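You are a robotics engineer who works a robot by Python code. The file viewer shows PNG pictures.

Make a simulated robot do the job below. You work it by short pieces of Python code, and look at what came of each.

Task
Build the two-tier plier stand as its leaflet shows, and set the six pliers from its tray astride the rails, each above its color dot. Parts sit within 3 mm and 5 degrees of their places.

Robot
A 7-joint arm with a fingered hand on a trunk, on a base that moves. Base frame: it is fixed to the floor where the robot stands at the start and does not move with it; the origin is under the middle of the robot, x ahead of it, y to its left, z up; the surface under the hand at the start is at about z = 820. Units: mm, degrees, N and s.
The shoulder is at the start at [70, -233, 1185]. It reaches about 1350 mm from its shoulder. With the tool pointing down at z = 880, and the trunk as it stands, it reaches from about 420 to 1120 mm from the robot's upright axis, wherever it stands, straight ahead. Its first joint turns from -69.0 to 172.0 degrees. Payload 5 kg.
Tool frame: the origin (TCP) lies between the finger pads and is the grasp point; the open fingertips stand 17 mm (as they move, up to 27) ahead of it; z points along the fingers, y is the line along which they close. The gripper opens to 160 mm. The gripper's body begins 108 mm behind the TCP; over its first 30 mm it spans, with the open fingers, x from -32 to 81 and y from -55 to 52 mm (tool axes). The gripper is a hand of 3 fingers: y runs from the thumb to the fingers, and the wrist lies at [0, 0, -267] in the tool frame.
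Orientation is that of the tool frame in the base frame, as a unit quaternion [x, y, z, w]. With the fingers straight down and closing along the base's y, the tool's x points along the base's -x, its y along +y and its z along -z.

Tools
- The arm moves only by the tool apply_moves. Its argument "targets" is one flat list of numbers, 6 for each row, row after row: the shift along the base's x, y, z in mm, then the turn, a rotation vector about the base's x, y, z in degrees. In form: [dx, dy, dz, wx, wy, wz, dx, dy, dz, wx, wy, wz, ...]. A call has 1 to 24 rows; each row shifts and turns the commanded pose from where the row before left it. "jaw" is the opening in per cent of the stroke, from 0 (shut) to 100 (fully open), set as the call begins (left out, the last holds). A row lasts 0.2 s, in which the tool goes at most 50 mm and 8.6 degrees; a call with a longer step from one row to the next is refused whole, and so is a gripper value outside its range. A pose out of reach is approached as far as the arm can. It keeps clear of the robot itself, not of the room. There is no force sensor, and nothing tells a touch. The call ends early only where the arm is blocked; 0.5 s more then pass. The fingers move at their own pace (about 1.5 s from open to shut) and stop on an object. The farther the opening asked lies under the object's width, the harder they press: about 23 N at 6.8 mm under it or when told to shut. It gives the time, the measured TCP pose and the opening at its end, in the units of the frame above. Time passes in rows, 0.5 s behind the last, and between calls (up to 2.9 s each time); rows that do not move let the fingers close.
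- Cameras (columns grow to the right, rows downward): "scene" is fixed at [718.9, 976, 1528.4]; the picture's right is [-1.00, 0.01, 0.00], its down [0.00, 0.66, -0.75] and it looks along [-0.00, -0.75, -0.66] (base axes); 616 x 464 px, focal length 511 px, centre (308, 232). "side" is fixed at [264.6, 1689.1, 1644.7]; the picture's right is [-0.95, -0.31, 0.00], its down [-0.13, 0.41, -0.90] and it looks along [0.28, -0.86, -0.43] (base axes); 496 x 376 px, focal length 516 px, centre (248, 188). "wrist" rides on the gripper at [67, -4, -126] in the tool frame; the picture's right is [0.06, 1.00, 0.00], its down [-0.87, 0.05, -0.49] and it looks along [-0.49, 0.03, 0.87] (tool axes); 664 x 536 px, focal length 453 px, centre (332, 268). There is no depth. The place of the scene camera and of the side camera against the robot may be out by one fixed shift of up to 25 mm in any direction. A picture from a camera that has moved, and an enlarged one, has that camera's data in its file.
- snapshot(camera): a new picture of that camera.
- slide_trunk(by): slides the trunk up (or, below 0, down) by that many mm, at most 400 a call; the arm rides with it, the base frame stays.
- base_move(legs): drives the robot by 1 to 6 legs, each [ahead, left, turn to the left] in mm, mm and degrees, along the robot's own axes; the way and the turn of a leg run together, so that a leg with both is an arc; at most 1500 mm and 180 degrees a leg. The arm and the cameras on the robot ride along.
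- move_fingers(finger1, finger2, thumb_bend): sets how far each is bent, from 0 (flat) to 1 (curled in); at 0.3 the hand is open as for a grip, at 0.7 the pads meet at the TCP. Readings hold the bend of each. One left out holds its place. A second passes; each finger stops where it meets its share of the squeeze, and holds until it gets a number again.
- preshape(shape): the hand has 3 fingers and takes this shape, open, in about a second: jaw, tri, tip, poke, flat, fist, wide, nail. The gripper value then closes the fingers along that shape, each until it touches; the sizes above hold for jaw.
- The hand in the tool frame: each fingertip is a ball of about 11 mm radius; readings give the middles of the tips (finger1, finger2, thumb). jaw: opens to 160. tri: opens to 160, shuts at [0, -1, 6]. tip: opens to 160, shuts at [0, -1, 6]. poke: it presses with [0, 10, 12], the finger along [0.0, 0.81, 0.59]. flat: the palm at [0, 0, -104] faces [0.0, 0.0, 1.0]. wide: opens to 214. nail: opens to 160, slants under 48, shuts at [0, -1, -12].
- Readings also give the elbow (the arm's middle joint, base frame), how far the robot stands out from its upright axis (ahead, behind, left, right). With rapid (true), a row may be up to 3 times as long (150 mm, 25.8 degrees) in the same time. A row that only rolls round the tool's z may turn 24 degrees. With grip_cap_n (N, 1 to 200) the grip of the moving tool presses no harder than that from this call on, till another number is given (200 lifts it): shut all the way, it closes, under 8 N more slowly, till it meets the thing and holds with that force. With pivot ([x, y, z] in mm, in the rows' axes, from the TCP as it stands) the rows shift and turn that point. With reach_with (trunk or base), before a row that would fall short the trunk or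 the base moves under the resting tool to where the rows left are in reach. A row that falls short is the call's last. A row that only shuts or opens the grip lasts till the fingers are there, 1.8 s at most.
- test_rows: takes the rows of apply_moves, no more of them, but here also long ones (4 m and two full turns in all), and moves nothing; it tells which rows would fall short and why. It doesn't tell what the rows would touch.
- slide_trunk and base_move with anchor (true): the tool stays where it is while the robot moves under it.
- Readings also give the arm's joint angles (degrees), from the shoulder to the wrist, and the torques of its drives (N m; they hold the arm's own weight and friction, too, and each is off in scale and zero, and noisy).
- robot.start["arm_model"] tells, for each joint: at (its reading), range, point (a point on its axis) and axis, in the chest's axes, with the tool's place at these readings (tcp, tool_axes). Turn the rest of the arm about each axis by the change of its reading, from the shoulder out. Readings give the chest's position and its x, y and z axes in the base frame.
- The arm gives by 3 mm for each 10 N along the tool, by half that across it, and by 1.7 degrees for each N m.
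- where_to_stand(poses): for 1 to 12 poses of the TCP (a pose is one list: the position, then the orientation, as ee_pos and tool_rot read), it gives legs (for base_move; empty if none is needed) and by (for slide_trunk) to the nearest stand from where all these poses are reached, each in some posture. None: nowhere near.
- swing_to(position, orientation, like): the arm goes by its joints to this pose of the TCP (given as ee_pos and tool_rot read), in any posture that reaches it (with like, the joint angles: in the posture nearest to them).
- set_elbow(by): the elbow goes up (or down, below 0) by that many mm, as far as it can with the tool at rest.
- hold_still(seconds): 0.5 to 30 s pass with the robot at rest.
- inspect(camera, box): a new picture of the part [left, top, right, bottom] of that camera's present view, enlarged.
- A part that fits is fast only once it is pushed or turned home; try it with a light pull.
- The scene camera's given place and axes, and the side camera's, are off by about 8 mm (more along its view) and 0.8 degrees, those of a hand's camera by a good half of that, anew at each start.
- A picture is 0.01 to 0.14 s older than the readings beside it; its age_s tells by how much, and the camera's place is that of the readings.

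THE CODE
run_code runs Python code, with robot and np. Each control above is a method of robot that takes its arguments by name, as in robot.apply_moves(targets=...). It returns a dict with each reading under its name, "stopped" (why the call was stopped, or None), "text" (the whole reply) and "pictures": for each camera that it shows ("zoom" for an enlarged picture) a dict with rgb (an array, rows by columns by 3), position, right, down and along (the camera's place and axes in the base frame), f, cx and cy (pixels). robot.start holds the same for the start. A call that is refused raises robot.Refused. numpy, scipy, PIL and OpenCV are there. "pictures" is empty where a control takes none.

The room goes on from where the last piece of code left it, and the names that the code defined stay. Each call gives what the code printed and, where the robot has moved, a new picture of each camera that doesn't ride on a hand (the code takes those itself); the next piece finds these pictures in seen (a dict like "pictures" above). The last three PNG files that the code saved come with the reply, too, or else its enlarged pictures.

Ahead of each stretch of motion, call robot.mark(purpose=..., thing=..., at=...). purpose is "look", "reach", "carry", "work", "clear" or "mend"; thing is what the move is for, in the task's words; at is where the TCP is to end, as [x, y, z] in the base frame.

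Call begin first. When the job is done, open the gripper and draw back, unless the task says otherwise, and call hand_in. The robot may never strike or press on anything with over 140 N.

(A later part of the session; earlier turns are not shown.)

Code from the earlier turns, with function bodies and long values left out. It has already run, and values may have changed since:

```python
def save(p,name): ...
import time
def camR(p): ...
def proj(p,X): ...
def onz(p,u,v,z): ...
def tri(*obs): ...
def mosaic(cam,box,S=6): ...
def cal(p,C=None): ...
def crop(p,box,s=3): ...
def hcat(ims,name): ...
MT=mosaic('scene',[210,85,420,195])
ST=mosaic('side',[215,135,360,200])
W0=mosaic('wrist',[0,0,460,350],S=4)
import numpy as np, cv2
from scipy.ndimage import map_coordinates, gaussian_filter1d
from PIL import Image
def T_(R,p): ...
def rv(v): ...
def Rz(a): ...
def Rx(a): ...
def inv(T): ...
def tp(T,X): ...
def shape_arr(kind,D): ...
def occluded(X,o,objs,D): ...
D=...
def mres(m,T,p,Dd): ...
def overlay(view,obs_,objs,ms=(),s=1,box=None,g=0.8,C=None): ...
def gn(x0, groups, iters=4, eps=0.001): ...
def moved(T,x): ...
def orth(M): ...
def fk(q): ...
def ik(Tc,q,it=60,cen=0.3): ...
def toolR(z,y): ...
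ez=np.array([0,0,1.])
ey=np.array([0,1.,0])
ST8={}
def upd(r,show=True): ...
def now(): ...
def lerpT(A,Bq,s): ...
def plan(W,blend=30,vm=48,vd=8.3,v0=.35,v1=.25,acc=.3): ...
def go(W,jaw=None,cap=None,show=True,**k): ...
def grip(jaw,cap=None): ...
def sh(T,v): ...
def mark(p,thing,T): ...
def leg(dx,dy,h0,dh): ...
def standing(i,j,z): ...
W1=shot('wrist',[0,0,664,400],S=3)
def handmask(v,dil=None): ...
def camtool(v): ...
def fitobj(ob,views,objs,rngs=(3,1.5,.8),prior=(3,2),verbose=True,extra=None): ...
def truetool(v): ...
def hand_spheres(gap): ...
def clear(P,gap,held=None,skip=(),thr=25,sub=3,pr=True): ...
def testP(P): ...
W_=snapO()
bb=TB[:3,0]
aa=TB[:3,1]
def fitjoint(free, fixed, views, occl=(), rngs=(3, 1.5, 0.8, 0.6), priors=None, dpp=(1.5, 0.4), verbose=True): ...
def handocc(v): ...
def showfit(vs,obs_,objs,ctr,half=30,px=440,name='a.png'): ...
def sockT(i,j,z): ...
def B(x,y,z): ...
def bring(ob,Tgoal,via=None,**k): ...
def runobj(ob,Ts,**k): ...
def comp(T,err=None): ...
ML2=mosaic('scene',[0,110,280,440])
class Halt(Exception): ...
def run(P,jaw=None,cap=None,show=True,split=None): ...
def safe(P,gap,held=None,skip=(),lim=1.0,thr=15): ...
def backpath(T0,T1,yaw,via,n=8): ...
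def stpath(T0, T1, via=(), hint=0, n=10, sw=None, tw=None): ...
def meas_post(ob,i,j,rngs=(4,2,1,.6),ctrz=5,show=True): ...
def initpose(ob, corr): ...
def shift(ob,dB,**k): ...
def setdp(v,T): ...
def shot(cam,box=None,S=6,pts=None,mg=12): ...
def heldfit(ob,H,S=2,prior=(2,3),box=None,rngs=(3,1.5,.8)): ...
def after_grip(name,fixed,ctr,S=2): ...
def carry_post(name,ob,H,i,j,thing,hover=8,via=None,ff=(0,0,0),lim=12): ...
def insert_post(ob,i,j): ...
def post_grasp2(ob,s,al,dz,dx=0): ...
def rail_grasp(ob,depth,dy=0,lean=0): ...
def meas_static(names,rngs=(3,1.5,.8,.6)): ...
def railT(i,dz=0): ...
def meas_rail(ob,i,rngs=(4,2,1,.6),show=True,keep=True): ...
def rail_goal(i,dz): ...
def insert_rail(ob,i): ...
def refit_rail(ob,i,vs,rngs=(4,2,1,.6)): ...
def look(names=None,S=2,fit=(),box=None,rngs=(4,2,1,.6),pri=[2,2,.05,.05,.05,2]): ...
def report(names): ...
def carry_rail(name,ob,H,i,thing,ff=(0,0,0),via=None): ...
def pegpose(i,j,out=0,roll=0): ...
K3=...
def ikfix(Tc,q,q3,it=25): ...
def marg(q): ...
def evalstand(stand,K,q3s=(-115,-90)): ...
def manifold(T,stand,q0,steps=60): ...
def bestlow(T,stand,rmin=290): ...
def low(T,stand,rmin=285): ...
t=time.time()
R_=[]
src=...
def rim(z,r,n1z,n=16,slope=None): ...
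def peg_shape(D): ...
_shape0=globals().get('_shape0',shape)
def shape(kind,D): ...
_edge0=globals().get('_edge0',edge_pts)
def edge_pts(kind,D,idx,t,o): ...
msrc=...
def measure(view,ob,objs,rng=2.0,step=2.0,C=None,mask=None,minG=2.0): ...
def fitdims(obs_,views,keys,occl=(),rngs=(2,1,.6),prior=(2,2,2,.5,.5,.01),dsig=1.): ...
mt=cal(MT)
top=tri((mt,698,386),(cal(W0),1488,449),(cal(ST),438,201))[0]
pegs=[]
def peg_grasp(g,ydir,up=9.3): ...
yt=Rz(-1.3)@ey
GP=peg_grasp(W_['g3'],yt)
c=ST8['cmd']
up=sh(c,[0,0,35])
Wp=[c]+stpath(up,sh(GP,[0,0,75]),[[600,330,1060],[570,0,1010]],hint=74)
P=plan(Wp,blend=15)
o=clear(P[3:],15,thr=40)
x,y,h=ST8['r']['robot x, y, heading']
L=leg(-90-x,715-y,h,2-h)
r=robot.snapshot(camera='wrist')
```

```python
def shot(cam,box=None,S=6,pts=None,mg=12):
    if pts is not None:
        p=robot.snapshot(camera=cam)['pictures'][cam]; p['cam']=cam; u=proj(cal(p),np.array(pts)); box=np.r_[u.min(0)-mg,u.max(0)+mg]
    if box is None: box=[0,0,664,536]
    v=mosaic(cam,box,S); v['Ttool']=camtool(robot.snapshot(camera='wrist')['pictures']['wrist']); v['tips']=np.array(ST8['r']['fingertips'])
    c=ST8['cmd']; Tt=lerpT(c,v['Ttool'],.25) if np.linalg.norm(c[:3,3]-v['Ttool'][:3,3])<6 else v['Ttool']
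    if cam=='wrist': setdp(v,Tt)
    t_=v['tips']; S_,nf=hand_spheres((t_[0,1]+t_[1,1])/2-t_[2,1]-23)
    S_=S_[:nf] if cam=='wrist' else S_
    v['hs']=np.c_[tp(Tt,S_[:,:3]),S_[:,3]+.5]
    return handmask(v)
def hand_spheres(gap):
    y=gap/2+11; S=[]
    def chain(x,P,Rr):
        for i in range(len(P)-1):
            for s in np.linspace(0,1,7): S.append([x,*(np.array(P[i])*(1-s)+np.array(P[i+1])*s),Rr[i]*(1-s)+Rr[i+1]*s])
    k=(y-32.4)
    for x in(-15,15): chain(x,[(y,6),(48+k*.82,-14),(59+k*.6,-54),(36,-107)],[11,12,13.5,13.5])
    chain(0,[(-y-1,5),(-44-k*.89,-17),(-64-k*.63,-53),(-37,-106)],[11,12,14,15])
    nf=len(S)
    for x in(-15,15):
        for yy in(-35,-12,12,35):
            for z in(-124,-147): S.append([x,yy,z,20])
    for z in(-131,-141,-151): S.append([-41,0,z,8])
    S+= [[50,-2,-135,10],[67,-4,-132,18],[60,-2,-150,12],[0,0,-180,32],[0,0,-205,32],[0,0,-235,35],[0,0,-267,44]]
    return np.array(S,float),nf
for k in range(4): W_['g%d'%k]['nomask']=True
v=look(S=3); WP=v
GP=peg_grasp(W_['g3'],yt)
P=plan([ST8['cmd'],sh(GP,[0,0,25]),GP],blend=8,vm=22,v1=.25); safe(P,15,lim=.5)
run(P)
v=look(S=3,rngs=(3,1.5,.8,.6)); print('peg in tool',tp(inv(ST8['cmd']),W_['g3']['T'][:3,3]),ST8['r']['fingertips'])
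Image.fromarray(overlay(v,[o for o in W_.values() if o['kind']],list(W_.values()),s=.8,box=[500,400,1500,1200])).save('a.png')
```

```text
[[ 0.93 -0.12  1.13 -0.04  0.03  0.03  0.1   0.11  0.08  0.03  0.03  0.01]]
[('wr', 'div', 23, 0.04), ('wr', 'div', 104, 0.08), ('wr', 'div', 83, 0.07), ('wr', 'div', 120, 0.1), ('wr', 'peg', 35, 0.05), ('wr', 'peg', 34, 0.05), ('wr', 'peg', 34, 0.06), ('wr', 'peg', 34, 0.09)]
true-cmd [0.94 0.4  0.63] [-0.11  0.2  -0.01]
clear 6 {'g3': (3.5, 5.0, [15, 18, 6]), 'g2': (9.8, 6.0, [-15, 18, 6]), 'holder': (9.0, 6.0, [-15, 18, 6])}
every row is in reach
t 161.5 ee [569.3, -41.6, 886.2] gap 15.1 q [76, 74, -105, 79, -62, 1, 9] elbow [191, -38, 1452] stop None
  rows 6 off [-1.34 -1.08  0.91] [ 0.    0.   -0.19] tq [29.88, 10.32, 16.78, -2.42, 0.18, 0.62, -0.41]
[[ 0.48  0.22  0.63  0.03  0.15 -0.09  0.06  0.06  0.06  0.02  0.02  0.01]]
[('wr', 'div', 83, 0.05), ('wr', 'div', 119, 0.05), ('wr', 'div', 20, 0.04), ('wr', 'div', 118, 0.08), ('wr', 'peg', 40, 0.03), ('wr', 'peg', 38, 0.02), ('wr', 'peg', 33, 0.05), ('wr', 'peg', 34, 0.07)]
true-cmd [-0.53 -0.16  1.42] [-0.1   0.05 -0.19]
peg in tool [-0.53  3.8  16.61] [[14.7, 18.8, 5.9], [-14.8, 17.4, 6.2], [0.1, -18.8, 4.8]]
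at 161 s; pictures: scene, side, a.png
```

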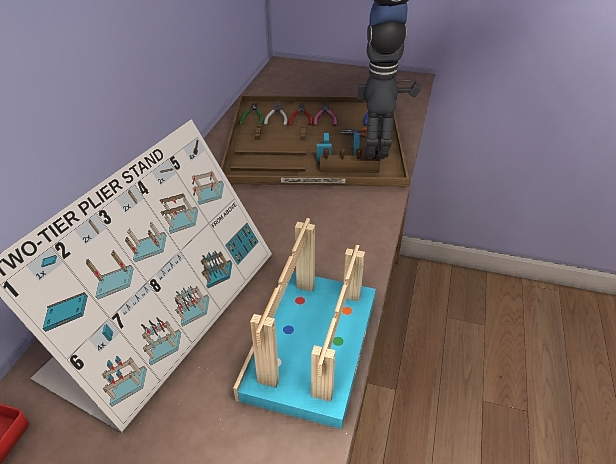

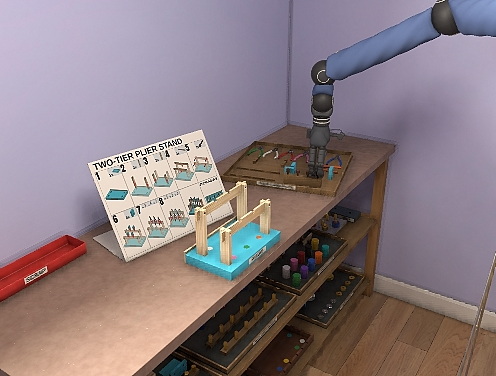

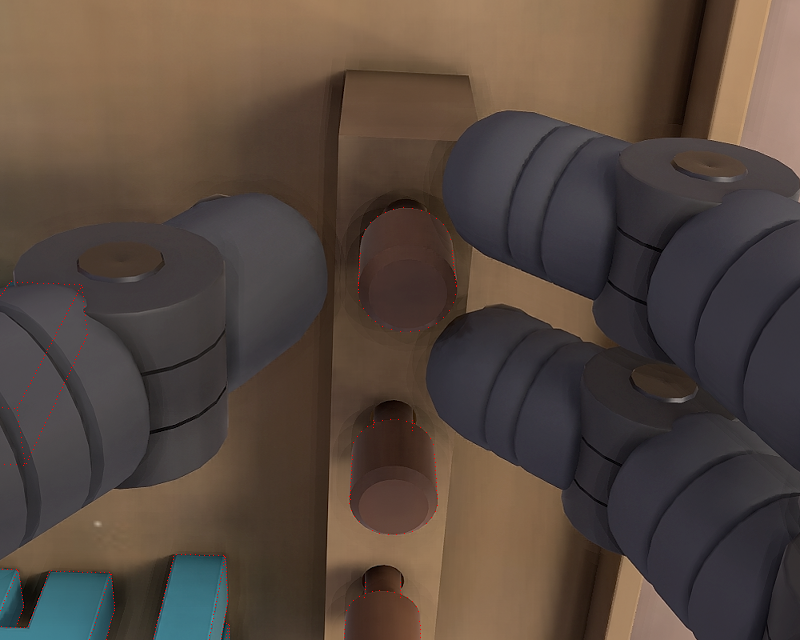

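```python
go([sh(ST8['cmd'],[.5,0,-2.3])],vm=5,show=False)
grip(0,cap=8)
HG=dict(W_['g3'],T=W_['g3']['T'].copy()); H=inv(ST8['cmd'])@HG['T']
def pegheld(ob,H,rngs=(2,1,.6),sc=True):
    Tt=ST8['cmd']; ob['T']=Tt@H; pts=tp(ob['T'],[[0,0,-15],[0,0,48]])
    vs=[shot('scene',pts=pts),shot('side',pts=pts),shot('wrist',[240,140,420,330],S=6)]
    fitjoint([ob],[],vs,rngs=rngs,priors=[[1.5,1.5,1.5,3,3,3]],dpp=(.8,.15)); H2=inv(truetool(vs[2]))@ob['T']
    print('in hand: shoulder',H2[:3,3],'axis',np.degrees(H2[:2,2])); return H2,vs
mark('carry','peg',pegpose(1,1))
go([sh(ST8['cmd'],[0,0,44])],vm=12,v0=.3,v1=.6); print(ST8['r']['fingertips'])
del W_['g3']; HG.pop('keep')
H,vs=pegheld(HG,H)
showfit(vs,[HG],[HG],tp(HG['T'],[0,0,18]),half=36,px=440)
```

```text
t 163.2 ee [570.6, -39.9, 883.7] gap 0.0 q [76, 74, -105, 79, -61, 1, 9] elbow [189, -37, 1450] stop None
  tips [[15.6, 10.6, 5.9], [-14.7, 9.9, 5.7], [0.0, -13.3, 5.2]] [0.7, 0.7, 0.7]
t 164.9 ee [571.8, -38.5, 927.0] gap 0.0 q [82, 76, -107, 82, -65, 1, 10] elbow [176, -44, 1470] stop None
  rows 6 off [ 1.19  2.18 -1.41] [ 0.1  -0.17 -0.  ] tq [28.61, 3.63, 16.47, -1.95, 0.05, 0.55, -0.21]
[[15.5, 6.5, 6.2], [-14.7, 8.7, 5.7], [0.4, -6.6, 3.5]]
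[[ 0.86  4.97 -0.37 -2.88  1.36 -0.01  0.05  0.2   0.13  0.31  0.15  3.  ]
 [ 0.07 -0.06  0.22  0.   -0.01 -0.    0.53  0.41  0.7   0.14  0.13  0.15]]
[('sc', 'peg', 68, 0.1), ('si', 'peg', 70, 0.12), ('wr', 'peg', 5, 0.18)]
in hand: shoulder [ 0.13  9.02 12.88] axis [ 1.52 -2.74]
at 165 s; pictures: scene, side, a.png
```

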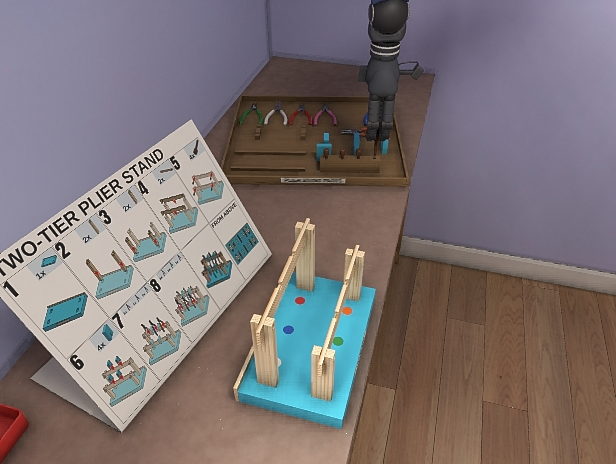

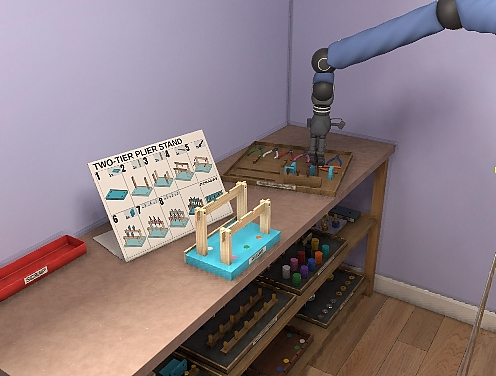

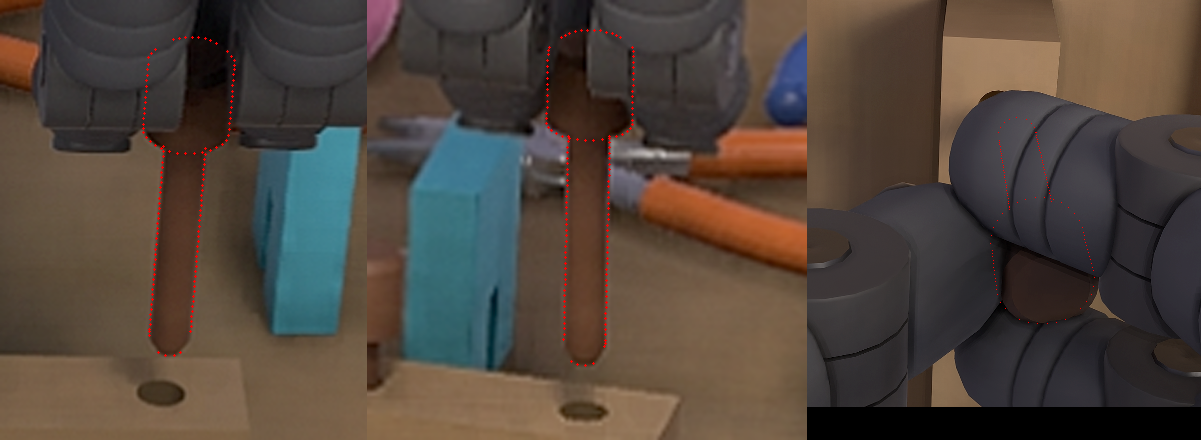

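```python
ST8['cmd']=truetool(vs[2]); home=pegs[3]['T'].copy(); home=T_(Rx(180),[570.72,-36.93,870.09])
def pegto(ob,Tg):
    # same axis as Tg, least turn
    z0=ob['T'][:3,2];z1=Tg[:3,2];ax=np.cross(z0,z1); return T_(rv(np.degrees(ax))@ob['T'][:3,:3],Tg[:3,3])
print(tp(HG['T'],[0,0,43]),home[:3,3])
mark('mend','peg',home[:3,3]+[0,0,14])
bring(HG,pegto(HG,sh(home,[0,0,36])),vm=5,vd=1.5)
H=inv(ST8['cmd'])@HG['T']; H,vs=pegheld(HG,H); ST8['cmd']=truetool(vs[2]); print(tp(HG['T'],[0,0,43]),HG['T'][:3,2],ST8['r']['fingertips'])
showfit(vs,[HG],[HG],tp(HG['T'],[0,0,18]),half=36,px=330)
```

```text
[570.55 -34.12 870.79] [570.72 -36.93 870.09]
t 166.4 ee [568.9, -45.6, 920.3] gap 0.0 q [81, 76, -107, 80, -62, 4, 8] elbow [166, -46, 1468] stop None
  rows 5 off [-1.37  0.95  1.78] [ 0.14 -0.05  0.12] tq [28.49, 6.29, 14.43, -3.41, 0.17, 0.53, -0.35]
[[-0.37  0.75  0.68 -0.2  -0.32  0.01  0.05  0.22  0.14  0.38  0.13  3.  ]
 [ 1.02  0.13  0.35  0.   -0.11 -0.01  0.51  0.42  0.63  0.14  0.13  0.15]]
[('sc', 'peg', 70, 0.05), ('si', 'peg', 72, 0.18), ('wr', 'peg', 9, 0.12)]
in hand: shoulder [ 0.65  9.82 12.02] axis [ 1.33 -2.94]
[570.59 -36.33 863.77] [ 0.01 -0.   -1.  ] [[15.3, 6.0, 5.0], [-15.3, 6.8, 4.7], [0.4, -6.6, 3.5]]
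at 166 s; pictures: scene, side, a.png
```

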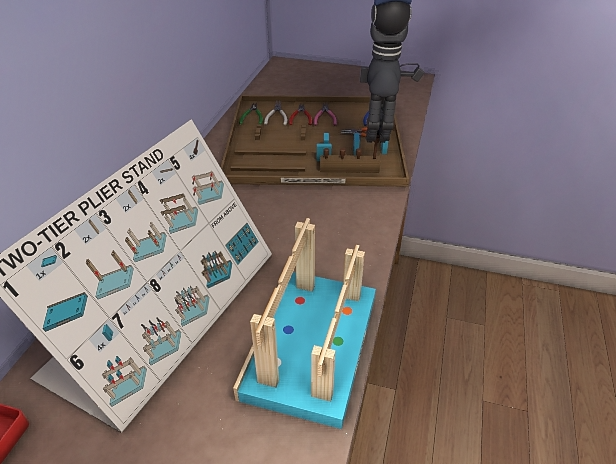

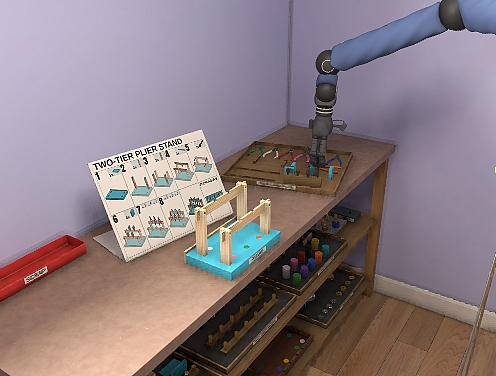

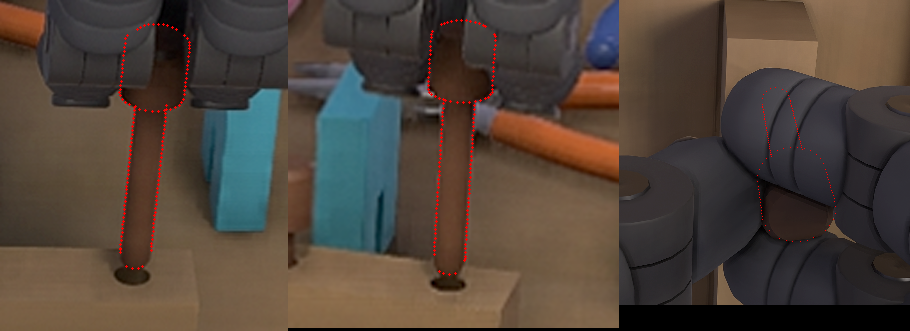

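```python
runobj(HG,[sh(HG['T'],[0,-.5,-z]) for z in(2,5,10,18,26,32,35.5,36.5)])
c=ST8['cmd']; run([c,sh(c,[0,1,0]),sh(c,[0,2,0]),sh(c,[0,2,0])],jaw=13,cap=200); print(ST8['r']['fingertips'])
W_['g3']=dict(kind='peg',T=home.copy(),keep=lambda X:X[:,2]<8,ctr=[0,0,0],nomask=True)
v=look(S=3,fit=['g3'],pri=[1,1,1,1,1,.01]); print('peg in tool',tp(inv(ST8['cmd']),W_['g3']['T'][:3,3]))
Image.fromarray(overlay(v,[o for o in W_.values() if o['kind']],list(W_.values()),s=.6,box=[500,400,1500,1200])).save('a.png')
```

```text
t 168.5 ee [568.8, -47.2, 881.8] gap 0.0 q [78, 75, -107, 78, -59, 5, 8] elbow [180, -43, 1455] stop None
  rows 8 off [-1.61 -0.13 -0.02] [ 0.13  0.08 -0.06] tq [28.87, 8.89, 17.32, -1.99, 0.5, 0.73, -0.32]
t 169.6 ee [569.1, -45.7, 882.3] gap 23.0 q [78, 75, -107, 78, -59, 5, 8] elbow [183, -42, 1451] stop None
  rows 3 off [-1.31 -0.63  0.48] [ 0.25  0.08 -0.06] tq [29.57, 7.23, 14.97, -1.29, 0.26, 0.89, -0.19]
[[14.4, 22.3, 5.3], [-14.7, 21.0, 6.3], [0.1, -22.5, 5.1]]
[[-0.16  0.05  1.68 -0.03 -1.31 -0.    0.16  0.05  0.34  0.31  0.66  0.01]
 [ 0.32  1.26  1.58  0.01  0.09 -0.02  0.06  0.07  0.07  0.02  0.02  0.01]]
[('wr', 'peg', 34, 0.03), ('wr', 'div', 104, 0.05), ('wr', 'div', 119, 0.05), ('wr', 'div', 10, 0.05), ('wr', 'div', 110, 0.09), ('wr', 'peg', 40, 0.04), ('wr', 'peg', 38, 0.03), ('wr', 'peg', 35, 0.04)]
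true-cmd [-0.66  0.77  0.52] [0.01 0.26 0.02]
peg in tool [-0.36  6.92 10.92]
at 170 s; pictures: scene, side, a.png
```

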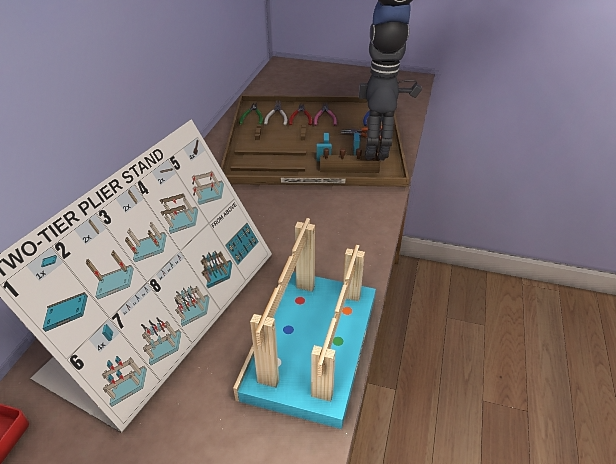

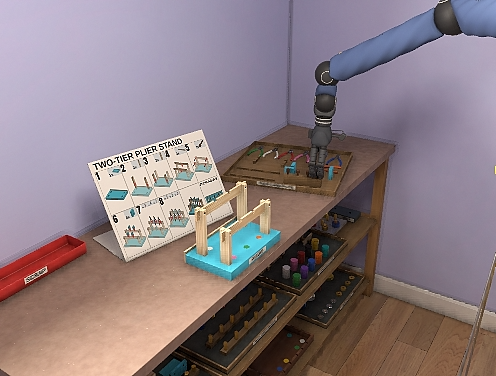

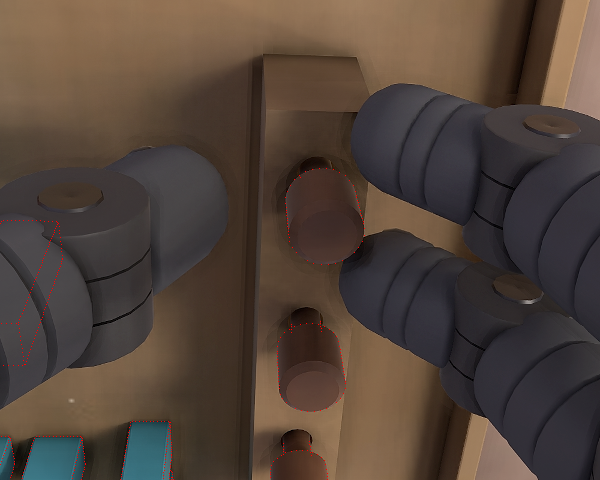

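```python
g=W_['g3']; vsn=shot('scene',pts=tp(g['T'],[[0,0,-15],[0,0,10]]),mg=8)
fitjoint([g],[W_[k] for k in('g2','g1','g0','d1','d3','d4')],[v,vsn],rngs=(2,1,.6),priors=[[1,1,1.5,1,1,.01]],dpp=(1.5,.25)); print(g['T'][:3,3])
g['T']=T_(Rx(180),g['T'][:3,3])
GP=peg_grasp(g,yt,up=8.3); go([GP],vm=4,show=False)
def fingers(b1,b2,bt):
    r=upd(robot.move_fingers(finger1=b1,finger2=b2,thumb_bend=bt),False); print('  tips',r['fingertips'],r['bend'],r['stopped']); return r
fingers(.697,.697,.697)
HG=dict(g,T=g['T'].copy()); HG.pop('keep'); H=inv(ST8['cmd'])@HG['T']
mark('carry','peg',pegpose(1,1))
go([sh(ST8['cmd'],[0,0,16])],vm=10,v0=.3,v1=.6); print(ST8['r']['fingertips'])
HG['keep']=lambda X:X[:,2]<22
H,vs=pegheld(HG,H)
showfit(vs,[HG],[HG],tp(HG['T'],[0,0,5]),half=30,px=400)
```

```text
[[ 0.89  0.13 -1.7  -0.46  1.27  0.    0.05  0.04  0.1   0.3   0.35  0.01]
 [ 0.37  1.27  1.59  0.01  0.1  -0.02  0.06  0.07  0.07  0.02  0.02  0.01]]
[('wr', 'peg', 34, 0.09), ('wr', 'peg', 35, 0.04), ('wr', 'peg', 38, 0.03), ('wr', 'peg', 40, 0.04), ('wr', 'div', 104, 0.04), ('wr', 'div', 10, 0.05), ('wr', 'div', 110, 0.09), ('sc', 'peg', 13, 0.06)]
[571.45 -36.75 870.07]
  tips [[15.2, 12.0, 5.9], [-14.6, 11.8, 6.0], [0.1, -14.5, 4.9]] [0.69, 0.69, 0.68] None
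t 172.8 ee [571.6, -41.8, 899.7] gap 16.0 q [79, 74, -106, 80, -63, 2, 9] elbow [185, -39, 1460] stop None
  rows 4 off [ 0.23 -1.45 -0.57] [ 0.57 -0.01 -0.08] tq [29.93, 8.1, 16.35, -2.32, -0.08, 0.56, -0.31]
[[15.2, 12.0, 5.9], [-14.6, 11.8, 6.0], [0.1, -14.5, 4.9]]
[[ 0.3   0.08 -0.18 -1.28  1.26  0.04  0.06  0.17  0.14  0.16  0.24  3.  ]
 [ 0.79  0.28  0.01  0.03 -0.06  0.01  0.38  0.41  0.37  0.13  0.13  0.15]]
[('sc', 'peg', 34, 0.04), ('si', 'peg', 35, 0.08), ('wr', 'peg', 25, 0.02)]
in hand: shoulder [ 0.33  3.66 13.9 ] axis [ 1.37 -1.7 ]
at 173 s; pictures: scene, side, a.png
```

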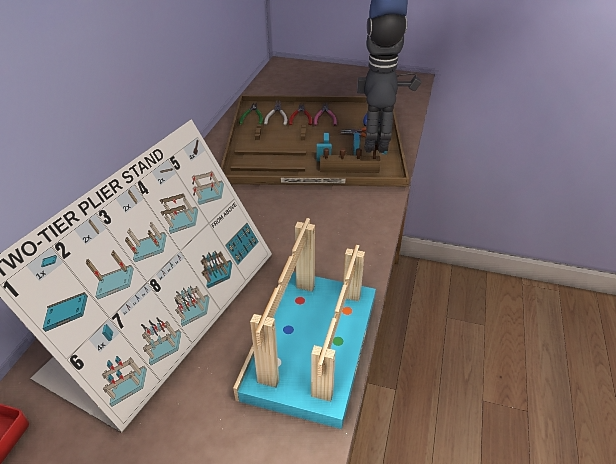

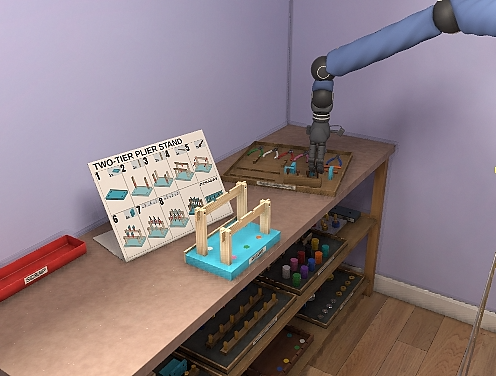

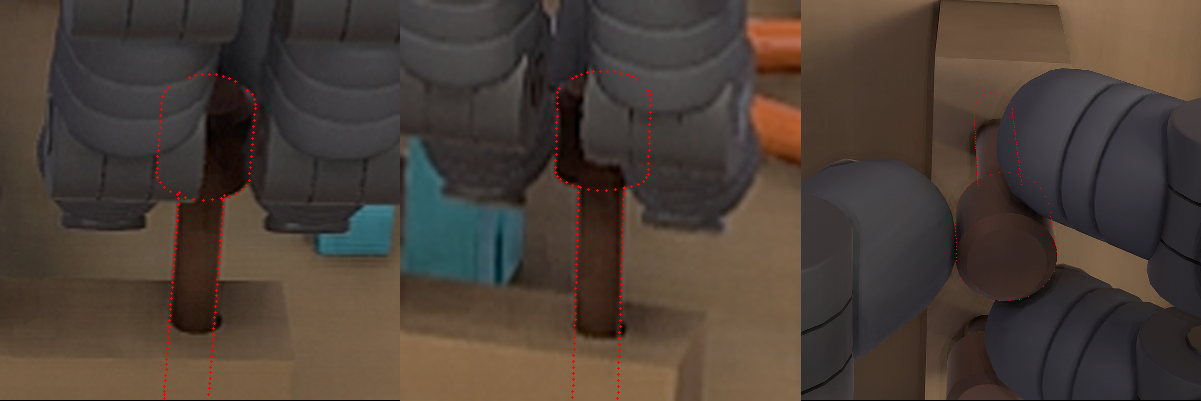

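```python
r=upd(robot.move_fingers(thumb_bend=.707),False); print(r['fingertips'],r['bend'])
ST8['cmd']=truetool(vs[2]); H,vs=pegheld(HG,H)
def chestT():
    r=ST8['r']; return T_(orth(np.array(r['chest axes']).T),r['chest position'])
def holeT(name,out=0,roll=0):
    # peg frame with its shoulder `out` mm before the post's front face
    o=W_[name]; L=D['L1'] if o['kind']=='tall' else D['L2']; c=tp(o['T'],[0,0,L-D['pe']])
    return T_(toolR(bb,-aa)@Rz(roll),c-bb*(D['pw']/2+out))
def jpath(T0,q0,T1,q1,n=12):
    Tc=chestT(); qa=ik(inv(Tc)@T0,q0,20,cen=0)[0]; qb,e,ps=ik(inv(Tc)@T1,q1,40,cen=0.0); assert e<2,e
    Ts=[Tc@fk(qa+(qb-qa)*s)[0] for s in np.linspace(0,1,n+1)]; Ts[0]=T0; Ts[-1]=T1; return Ts,qa,qb
for k in('A','C','B','Dp'):
    T=W_[k]['T']; i,j=dict(A=(1,1),C=(1,-1),B=(-1,1),Dp=(-1,-1))[k]; L=D['L1'] if i>0 else D['L2']
    top=tp(T,[0,0,L-10]); R=standing(i,j,0)[:3,:3]; W_[k]['T']=T_(R,top-R@[0,0,L-10])
c=ST8['cmd']
for roll in(-30,30):
    T=holeT('A',0,roll)@inv(H); print(roll,'thumb dir',-T[:3,1]); clear([holeT('A',o,roll)@inv(H) for o in(55,30,10,0)],2,skip=['g3'])
Ts,qa,qb=jpath(sh(c,[0,0,50]),ST8['r']['joint angles'],holeT('A',75,30)@inv(H),[5,5,-50,95,55,-10,110]); print(qa,qb)
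print(np.array([np.r_[T[:3,3],T[:3,2]] for T in Ts]))
showfit(vs,[HG],[HG],tp(HG['T'],[0,0,5]),half=30,px=300)
```

```text
[[15.1, 12.6, 6.0], [-14.1, 12.7, 6.1], [-0.1, -11.2, 4.8]] [0.69, 0.69, 0.7]
[[ 0.12  2.11 -0.73 -3.28 -0.36  0.07  0.06  0.18  0.14  0.18  0.29  2.99]
 [ 0.84 -0.02  0.14  0.02 -0.07 -0.01  0.41  0.41  0.44  0.13  0.13  0.15]]
[('sc', 'peg', 33, 0.04), ('si', 'peg', 37, 0.09), ('wr', 'peg', 23, 0.01)]
in hand: shoulder [ 0.05  6.12 14.53] axis [ 0.9  -4.94]
-30 thumb dir [-0.16 -0.86  0.48]
clear 3 {'B': (-5.7, 1.0, [15, 28, -11]), 'R2': (-13.1, 2.0, [15, 42, -41]), 'A': (-2.2, 3.0, [15, 12, 6]), 'R1': (8.4, 3.0, [0, -13, 5])}
30 thumb dir [-0.15 -0.84 -0.52]
clear 3 {'B': (7.7, 0.3, [15, 12, 6]), 'R2': (-16.5, 2.3, [0, -51, -53]), 'A': (-0.7, 3.0, [15, 12, 6]), 'R1': (8.5, 3.0, [0, -13, 5])}
[  83.32   75.61 -106.03   81.15  -67.4     1.89    9.16] [ 11.49  23.57 -59.85 101.42  72.44 -16.48 -49.46]
[[ 571.97  -40.42  949.76    0.      0.01   -1.  ]
 [ 653.45   45.59  915.76    0.16    0.07   -0.98]
 [ 719.09  148.22  888.85    0.3     0.17   -0.94]
 [ 766.82  260.07  872.49    0.43    0.29   -0.86]
 [ 796.99  372.45  869.16    0.53    0.41   -0.74]
 [ 811.96  476.37  879.46    0.62    0.52   -0.59]
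 [ 815.26  563.7   901.6     0.69    0.58   -0.43]
 [ 810.48  628.09  931.35    0.77    0.59   -0.25]
 [ 800.14  665.76  962.59    0.84    0.53   -0.09]
 [ 784.86  675.97  988.39    0.91    0.41    0.03]
 [ 763.    661.1  1002.32    0.97    0.23    0.1 ]
 [ 730.97  626.36  999.91    0.99    0.02    0.11]
 [ 684.08  579.2   979.73    0.98   -0.21    0.06]]
at 174 s; pictures: scene, side, a.png
```

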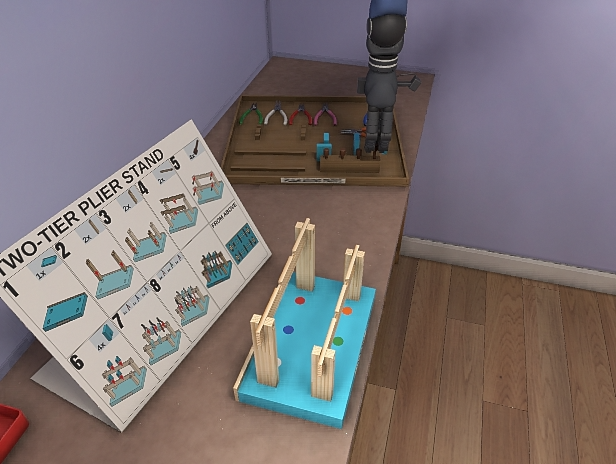

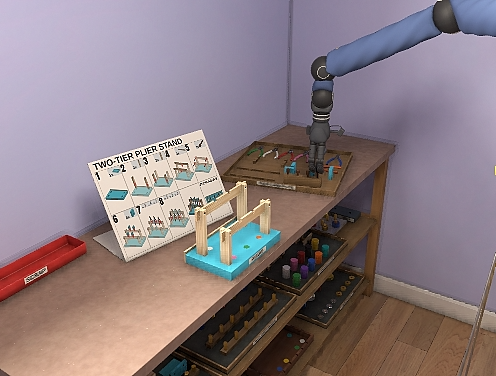

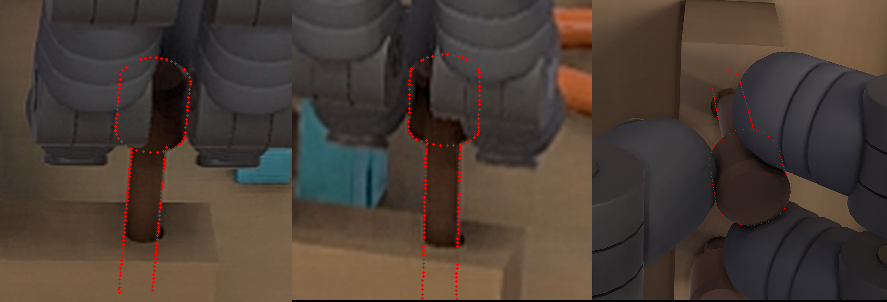

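```python
go([sh(ST8['cmd'],[0,-2,14]),sh(ST8['cmd'],[0,-2,34])],vm=12,v0=.4,v1=.6,blend=5,show=False); print(ST8['r']['fingertips'])
HG.pop('keep',None); W_.pop('g3',None)
H,vs=pegheld(HG,H)
def toolfor(H,name,out,roll,up=0):
    G=holeT(name,out); R=toolR(bb,-aa)@Rz(roll); z0=R@H[:3,2]; R=rv(np.degrees(np.cross(z0,bb)))@R
    return T_(R,G[:3,3]-R@H[:3,3]+ez*up)
def peg_way(c,T1,q1,via,n=12):
    Ts,qa,qb=jpath(c,ST8['r']['joint angles'],T1,q1,n); pts=np.array([c[:3,3]]+[np.array(v,float) for v in via]+[T1[:3,3]]); out=[]
    for s,T in zip(np.linspace(0,1,n+1),Ts):
        p=pts
        while len(p)>1: p=p[:-1]*(1-s)+p[1:]*s
        out.append(T_(T[:3,:3],p[0]))
    print('joints',qa.round(),qb.round()); return out
for roll in(-30,30):
    T=toolfor(H,'A',0,roll); print(roll,'thumb dir',-T[:3,1]); clear([toolfor(H,'A',o,roll) for o in(50,30,10,0)],2)
c=ST8['cmd']
T1=toolfor(H,'A',75,-30,up=22)
Wp=[c]+peg_way(sh(c,[0,0,25]),T1,[5,5,-50,95,55,-10,70],[[560,60,1030],[560,560,1040]])+[toolfor(H,'A',49,-30)]
P=plan(Wp,blend=15); clear(P,2,(HG,H),thr=40); testP(P)
showfit(vs,[HG],[HG],tp(HG['T'],[0,0,18]),half=36,px=330)
```

```text
[[15.0, 11.9, 7.0], [-14.3, 12.9, 7.5], [-0.3, -12.5, 4.8]]
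[[ 0.99 -1.5  -1.84 -0.88 -2.89  0.23  0.05  0.17  0.15  0.14  0.28  2.99]
 [ 0.91  0.23 -1.02  0.12 -0.32  0.04  0.42  0.41  0.4   0.13  0.11  0.15]]
[('sc', 'peg', 64, 0.08), ('si', 'peg', 68, 0.2), ('wr', 'peg', 40, 0.03)]
in hand: shoulder [-1.01  5.11 16.38] axis [-1.8  -5.68]
-30 thumb dir [ 0.33  0.8  -0.5 ]
clear 3 {'B': (8.3, 0.0, [-15, 12, 6]), 'R2': (3.0, 0.3, [0, -24, -13]), 'A': (0.9, 3.0, [-15, 12, 6]), 'R1': (10.1, 3.0, [0, -13, 5])}
30 thumb dir [0.33 0.8  0.5 ]
clear 3 {'B': (-5.9, 0.0, [-15, 28, -11]), 'R2': (-15.0, 2.7, [-15, 44, -47]), 'A': (-0.4, 3.0, [-15, 12, 6]), 'R1': (10.0, 3.0, [0, -13, 5])}
joints [  83.   76. -105.   81.  -69.    2.    9.] [  4.  10. -44. 101.  67.  -8.  58.]
clear 27 {'held-holder': (17.6, 0.0), 'g2': (36.1, 0.0, [-15, 12, 6]), 'held-g2': (25.4, 0.0), 'B': (8.3, 27.0, [-15, 12, 6]), 'R2': (3.4, 27.0, [0, -24, -13]), 'held-A': (9.0, 27.0), 'held-B': (21.5, 27.0), 'held-R2': (22.3, 27.0), 'held-R1': (20.5, 27.0)}
every row is in reach
at 176 s; pictures: scene, side, a.png
```

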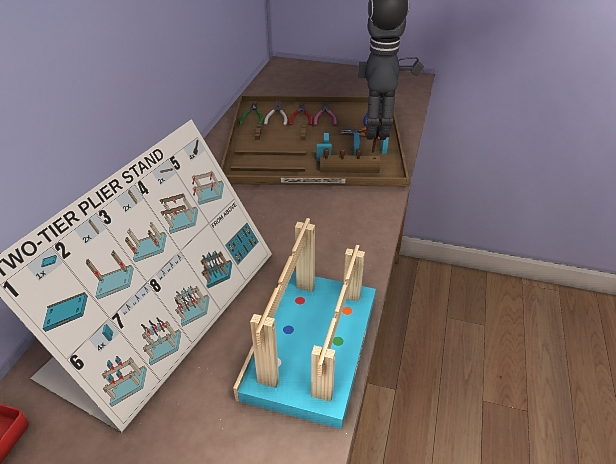

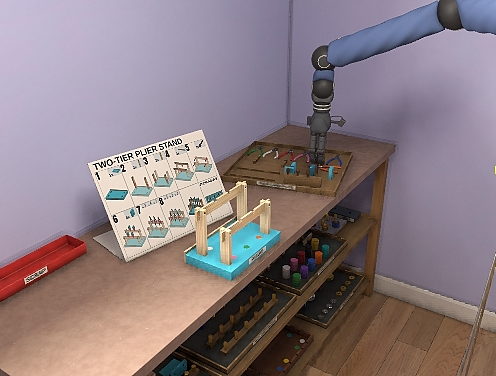

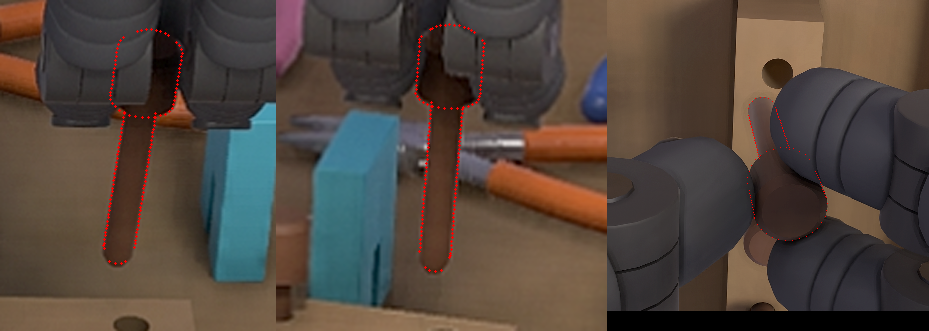

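```python
def stat(): return [o for k,o in W_.items() if o['kind'] and o['T'][1,3]>200]
def meas_peg(ob,name,rngs=(4,2,1,.6),show=True,sync=True,pri=[2,2,2,2,2,2]):
    pts=np.r_[tp(ob['T'],[[0,0,-15],[0,0,46]]),tp(holeT(name),[[0,0,0],[0,0,45]])]; ob['ctr']=[0,0,0]
    vs=[shot('scene',pts=pts,mg=14),shot('side',pts=pts,mg=14),shot('wrist',[130,0,530,400],S=4)]
    c=ST8['cmd']; fitjoint([],stat(),[vs[2]],occl=[ob],rngs=(4,2,1),dpp=(2.5,.3),verbose=False)
    ob['T']=truetool(vs[2])@inv(c)@ob['T']
    fitjoint([ob],stat(),vs,rngs=rngs,priors=[pri],dpp=(2.5,.3))
    G=holeT(name); Bq=W_['base']['T'][:3,:3]; tip=Bq.T@(tp(ob['T'],[0,0,D['gsl']])-G[:3,3]); sho=Bq.T@(ob['T'][:3,3]-G[:3,3])
    Tt=truetool(vs[2]); Hn=inv(Tt)@ob['T']
    print('  tip (in,left,up)',tip,'shoulder',sho,'| in hand',Hn[:3,3],np.degrees(Hn[:2,2]),'true-cmd',Tt[:3,3]-c[:3,3])
    if sync: ST8['cmd']=Tt
    if show: showfit(vs,[ob]+stat(),[ob]+stat(),tp(ob['T'],[0,0,25]),half=45,px=400)
    return tip,sho,Hn,vs
ST8['cmd']=truetool(vs[2]); c=ST8['cmd']; ROLL=-24
T1=toolfor(H,'A',72,ROLL,up=26)
Wp=[c]+peg_way(sh(c,[0,0,25]),T1,[5,5,-50,95,55,-10,70],[[600,60,1040],[650,500,1070]])+[toolfor(H,'A',50,ROLL,up=2)]
P=plan(Wp,blend=15); safe(P,2,(HG,H),lim=4); o=clear(P[2:-3],2,(HG,H),thr=40); assert min([v[0] for v in o.values()]+[99])>15
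run(P,split=[len(P)-25] if len(P)>25 else None); HG['T']=ST8['cmd']@H
tip,sho,H,vs=meas_peg(HG,'A')
```

```text
joints [  83.   76. -105.   81.  -68.    2.    9.] [  4.   9. -43. 102.  66.  -8.  63.]
clear 27 {'B': (8.8, 27.0, [-15, 12, 6]), 'R2': (8.4, 27.0, [0, -22, -10]), 'held-A': (10.0, 27.0)}
every row is in reach
clear 22 {'held-g2': (35.1, 0.0), 'Dp': (27.1, 13.7, [0, -51, -53]), 'R2': (34.6, 13.3, [0, -51, -53]), 'B': (36.3, 22.0, [0, -24, -13]), 'held-A': (39.6, 22.0)}
t 182.2 ee [707.7, 584.5, 984.3] gap 13.9 q [9, 14, -50, 98, 72, -12, 68] elbow [101, 381, 958] stop None
  rows 27 off [-2.05 -0.38  0.86] [-0.04 -0.13  0.09] tq [22.57, -1.52, 5.7, 16.09, 0.07, 2.13, -0.27]
[[ 1.54 -0.7   0.78 -0.4  -1.7   1.11  0.06  0.07  0.07  1.93  0.54  0.1 ]
 [ 1.51 -2.51 -1.55 -0.22 -0.16 -0.14  0.06  0.09  0.15  0.02  0.04  0.02]]
[('sc', 'peg', 50, 0.34), ('si', 'peg', 48, 0.37), ('wr', 'peg', 31, 0.28), ('wr', 'base', 12, 0.03), ('wr', 'tall', 74, 0.29), ('wr', 'short', 78, 0.19), ('wr', 'rail', 46, 0.15), ('wr', 'rail', 51, 0.05)]
  tip (in,left,up) [-3.72 -1.53  4.49] shoulder [-46.69  -2.37   3.01] | in hand [-0.28  5.51 18.  ] [ 0.17 -5.93] true-cmd [ 1.09 -2.64 -0.02]
at 182 s; pictures: scene, side, a.png
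```

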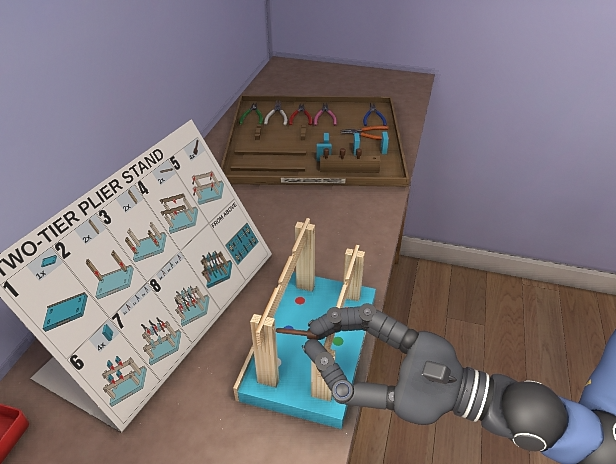

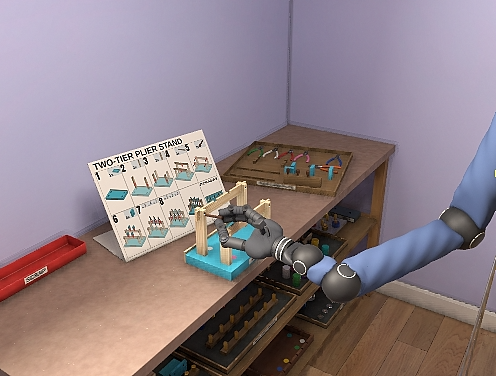

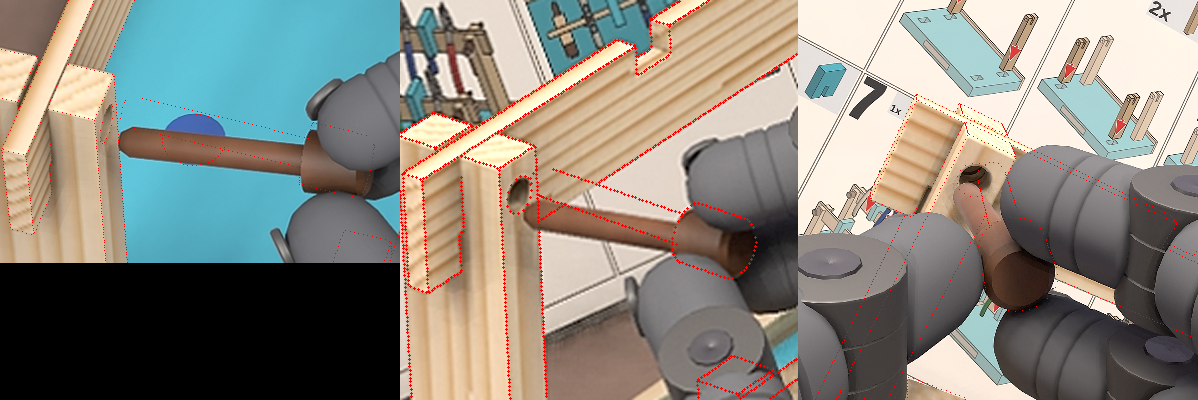

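```python
src=r'''
def peg_multistart(ob,vs,dy=(-4,0,4),dz=(-12,-8,-4,0,4)):
    T0=ob['T'].copy(); c=tp(T0,[0,0,-10]); best=None; objs=[ob]+stat()
    for a in dz:
        for b in dy:
            R=rv(aa*(-a)+ez*b); ob['T']=T_(R@T0[:3,:3],c+R@(T0[:3,3]-c)); ob['ctr']=[0,0,-10]
            fitobj(ob,vs,objs,rngs=(2.5,1.2),prior=(2,6),verbose=False)
            sc=0
            for v in vs:
                m=measure(v,ob,objs,rng=.8,minG=5)
                if m is not None: sc+=(np.abs(mres(m,ob['T'],cal(v),D))<.25).sum()
            if best is None or sc>best[0]: best=(sc,ob['T'].copy())
    ob['T']=best[1]; print('inliers',best[0])
'''
exec(src)
peg_multistart(HG,vs)
def peg_report(ob,name,vs,show=True):
    G=holeT(name); Bq=W_['base']['T'][:3,:3]; tip=Bq.T@(tp(ob['T'],[0,0,D['gsl']])-G[:3,3]); sho=Bq.T@(ob['T'][:3,3]-G[:3,3])
    Tt=truetool(vs[2]); Hn=inv(Tt)@ob['T']
    print('  tip (in,left,up)',tip,'shoulder',sho,'| in hand',Hn[:3,3],np.degrees(Hn[:2,2]),'tips on peg',tp(inv(Hn),ST8['r']['fingertips'])[:,2])
    if show: showfit(vs,[ob]+stat(),[ob]+stat(),tp(ob['T'],[0,0,25]),half=45,px=440)
    return tip,sho,Hn
fitjoint([HG],stat(),vs,rngs=(1.5,1,.6),priors=[(2,4)],dpp=(2.5,.3)); tip,sho,H=peg_report(HG,'A',vs); print(ST8['r']['fingertips'])
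```

```text
inliers 169
[[ 0.02  0.08  0.07 -0.01 -0.11 -0.08  0.07  0.06  0.06  3.89  0.82  0.42]
 [ 1.22 -2.31 -1.36 -0.21 -0.2  -0.17  0.06  0.09  0.15  0.02  0.04  0.02]]
[('sc', 'peg', 83, 0.12), ('si', 'peg', 73, 0.08), ('wr', 'peg', 46, 0.09), ('wr', 'base', 12, 0.03), ('wr', 'tall', 75, 0.17), ('wr', 'short', 77, 0.19), ('wr', 'rail', 46, 0.2), ('wr', 'rail', 51, 0.06)]
  tip (in,left,up) [-4.1   1.67 -2.73] shoulder [-46.76  -1.3    1.71] | in hand [-1.3   3.91 18.06] [ -5.85 -11.71] tips on peg [-15.2  -11.34  -9.66]
[[14.8, 12.8, 6.0], [-15.1, 13.6, 7.0], [-0.3, -12.5, 4.8]]
at 182 s; pictures: a.png
```

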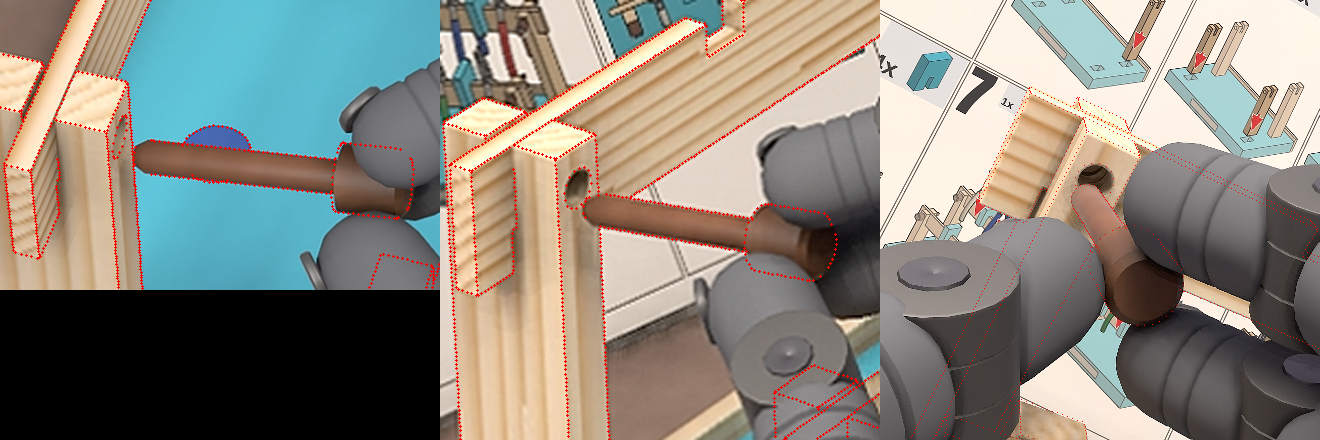

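```python
ST8['cmd']=truetool(vs[2]); c=ST8['cmd']; Bq=W_['base']['T'][:3,:3]
way=[(-46.2,-3.0,4.8),(-45,-3.0,4.9),(-42,-3.0,4.8),(-37,-2.6,4.2),(-31,-1.5,2.4),(-25,-.3,.4)]
run([c]+[sh(c,Bq@(np.array(w)-sho)) for w in way]); print(ST8['r']['fingertips'])
def meas_peg_in(ob,name,s_guess,show=True):
    G=holeT(name); pts=tp(G,[[0,0,-s_guess-15],[0,0,46]])
    vs=[shot('scene',pts=pts,mg=16),shot('side',pts=pts,mg=16),shot('wrist',[130,0,530,400],S=4)]
    fitjoint([],stat(),[vs[2]],occl=[ob],rngs=(4,2,1),dpp=(2.5,.3),verbose=False)
    best=None; objs=[ob]+stat()
    for ds in(-4,0,4):
        ob['T']=holeT(name,s_guess+ds); ob['ctr']=[0,0,0]; fitobj(ob,vs,objs,rngs=(2.5,1.2,.8),prior=(2,2),verbose=False); sc=0
        for v in vs:
            m=measure(v,ob,objs,rng=.8,minG=5)
            if m is not None: sc+=(np.abs(mres(m,ob['T'],cal(v),D))<.25).sum()
        if best is None or sc>best[0]: best=(sc,ob['T'].copy())
    ob['T']=best[1]; print('inliers',best[0],'true-cmd',truetool(vs[2])[:3,3]-ST8['cmd'][:3,3]); return peg_report(ob,name,vs,show)+(vs,)
tip,sho,H,vs=meas_peg_in(HG,'A',25)
```

```text
t 183.7 ee [730.2, 580.9, 983.9] gap 13.9 q [8, 12, -45, 96, 67, -10, 68] elbow [97, 397, 954] stop None
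  rows 6 off [-1.54  3.53  1.54] [0.2  0.14 0.03] tq [22.82, -3.44, 4.83, 15.45, 0.19, 2.17, -0.25]
[[14.5, 12.5, 5.5], [-15.1, 13.6, 7.0], [-0.3, -12.5, 4.8]]
inliers 103 true-cmd [0.44 0.47 0.29]
  tip (in,left,up) [17.15  0.04 -1.52] shoulder [-25.73  -0.15   1.73] | in hand [-0.55  4.87 17.14] [-6.15 -7.59] tips on peg [-14.09  -9.59  -9.88]
at 184 s; pictures: scene, side, a.png
```

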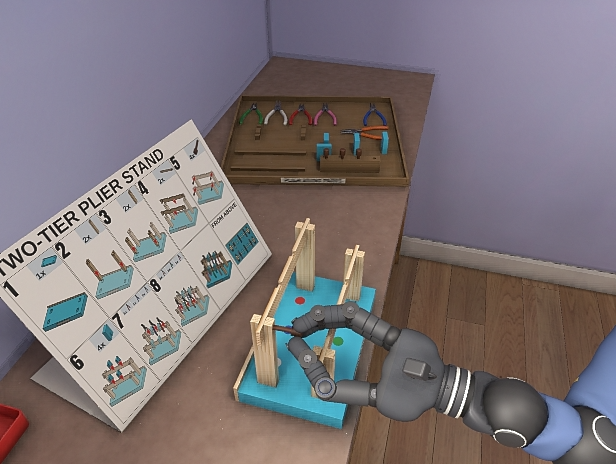

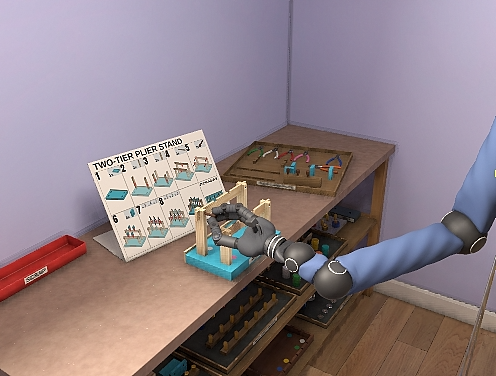

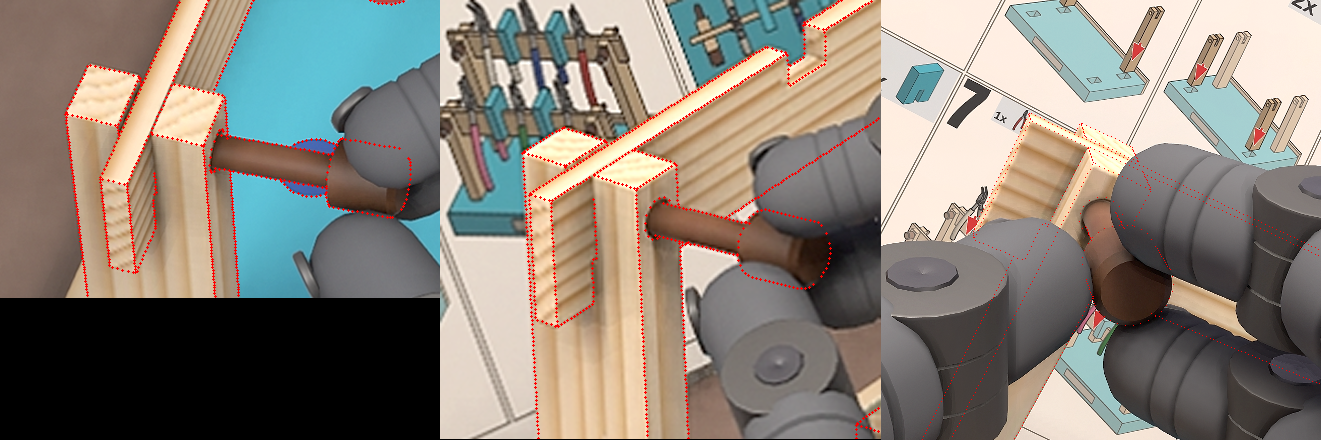

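```python
ST8['cmd']=truetool(vs[2]); c=ST8['cmd']
way=[(-23,0,.3),(-18,0,0),(-11,0,0),(-5,0,0),(-1.5,0,0),(.7,0,0)]
P=[c]+[sh(c,Bq@(np.array(w)-sho)) for w in way]; clear(P,2)
run(P); print(ST8['r']['fingertips'])
tip,sho,H,vs=meas_peg_in(HG,'A',1)
```

```text
clear 6 {'B': (13.8, 0.0, [-15, 18, -1]), 'R2': (8.1, 0.3, [0, -30, -23]), 'A': (0.6, 6.0, [-15, 12, 6]), 'R1': (10.2, 6.0, [0, -13, 5])}
t 185.3 ee [754.2, 573.0, 981.5] gap 13.9 q [10, 12, -44, 94, 65, -11, 70] elbow [114, 401, 955] stop None
  rows 6 off [-3.44  2.25  0.59] [0.24 0.39 0.04] tq [26.65, -2.3, 7.15, 16.21, 0.37, 2.11, -0.28]
[[14.5, 12.5, 5.5], [-15.1, 13.6, 7.0], [-0.3, -12.5, 4.8]]
inliers 44 true-cmd [-0.88  0.02 -0.15]
  tip (in,left,up) [44.18 -0.53 -1.44] shoulder [ 1.21 -0.81  0.27] | in hand [-0.38  5.36 18.6 ] [-3.94 -7.1 ] tips on peg [-14.87 -11.49 -11.45]
at 185 s; pictures: scene, side, a.png
```

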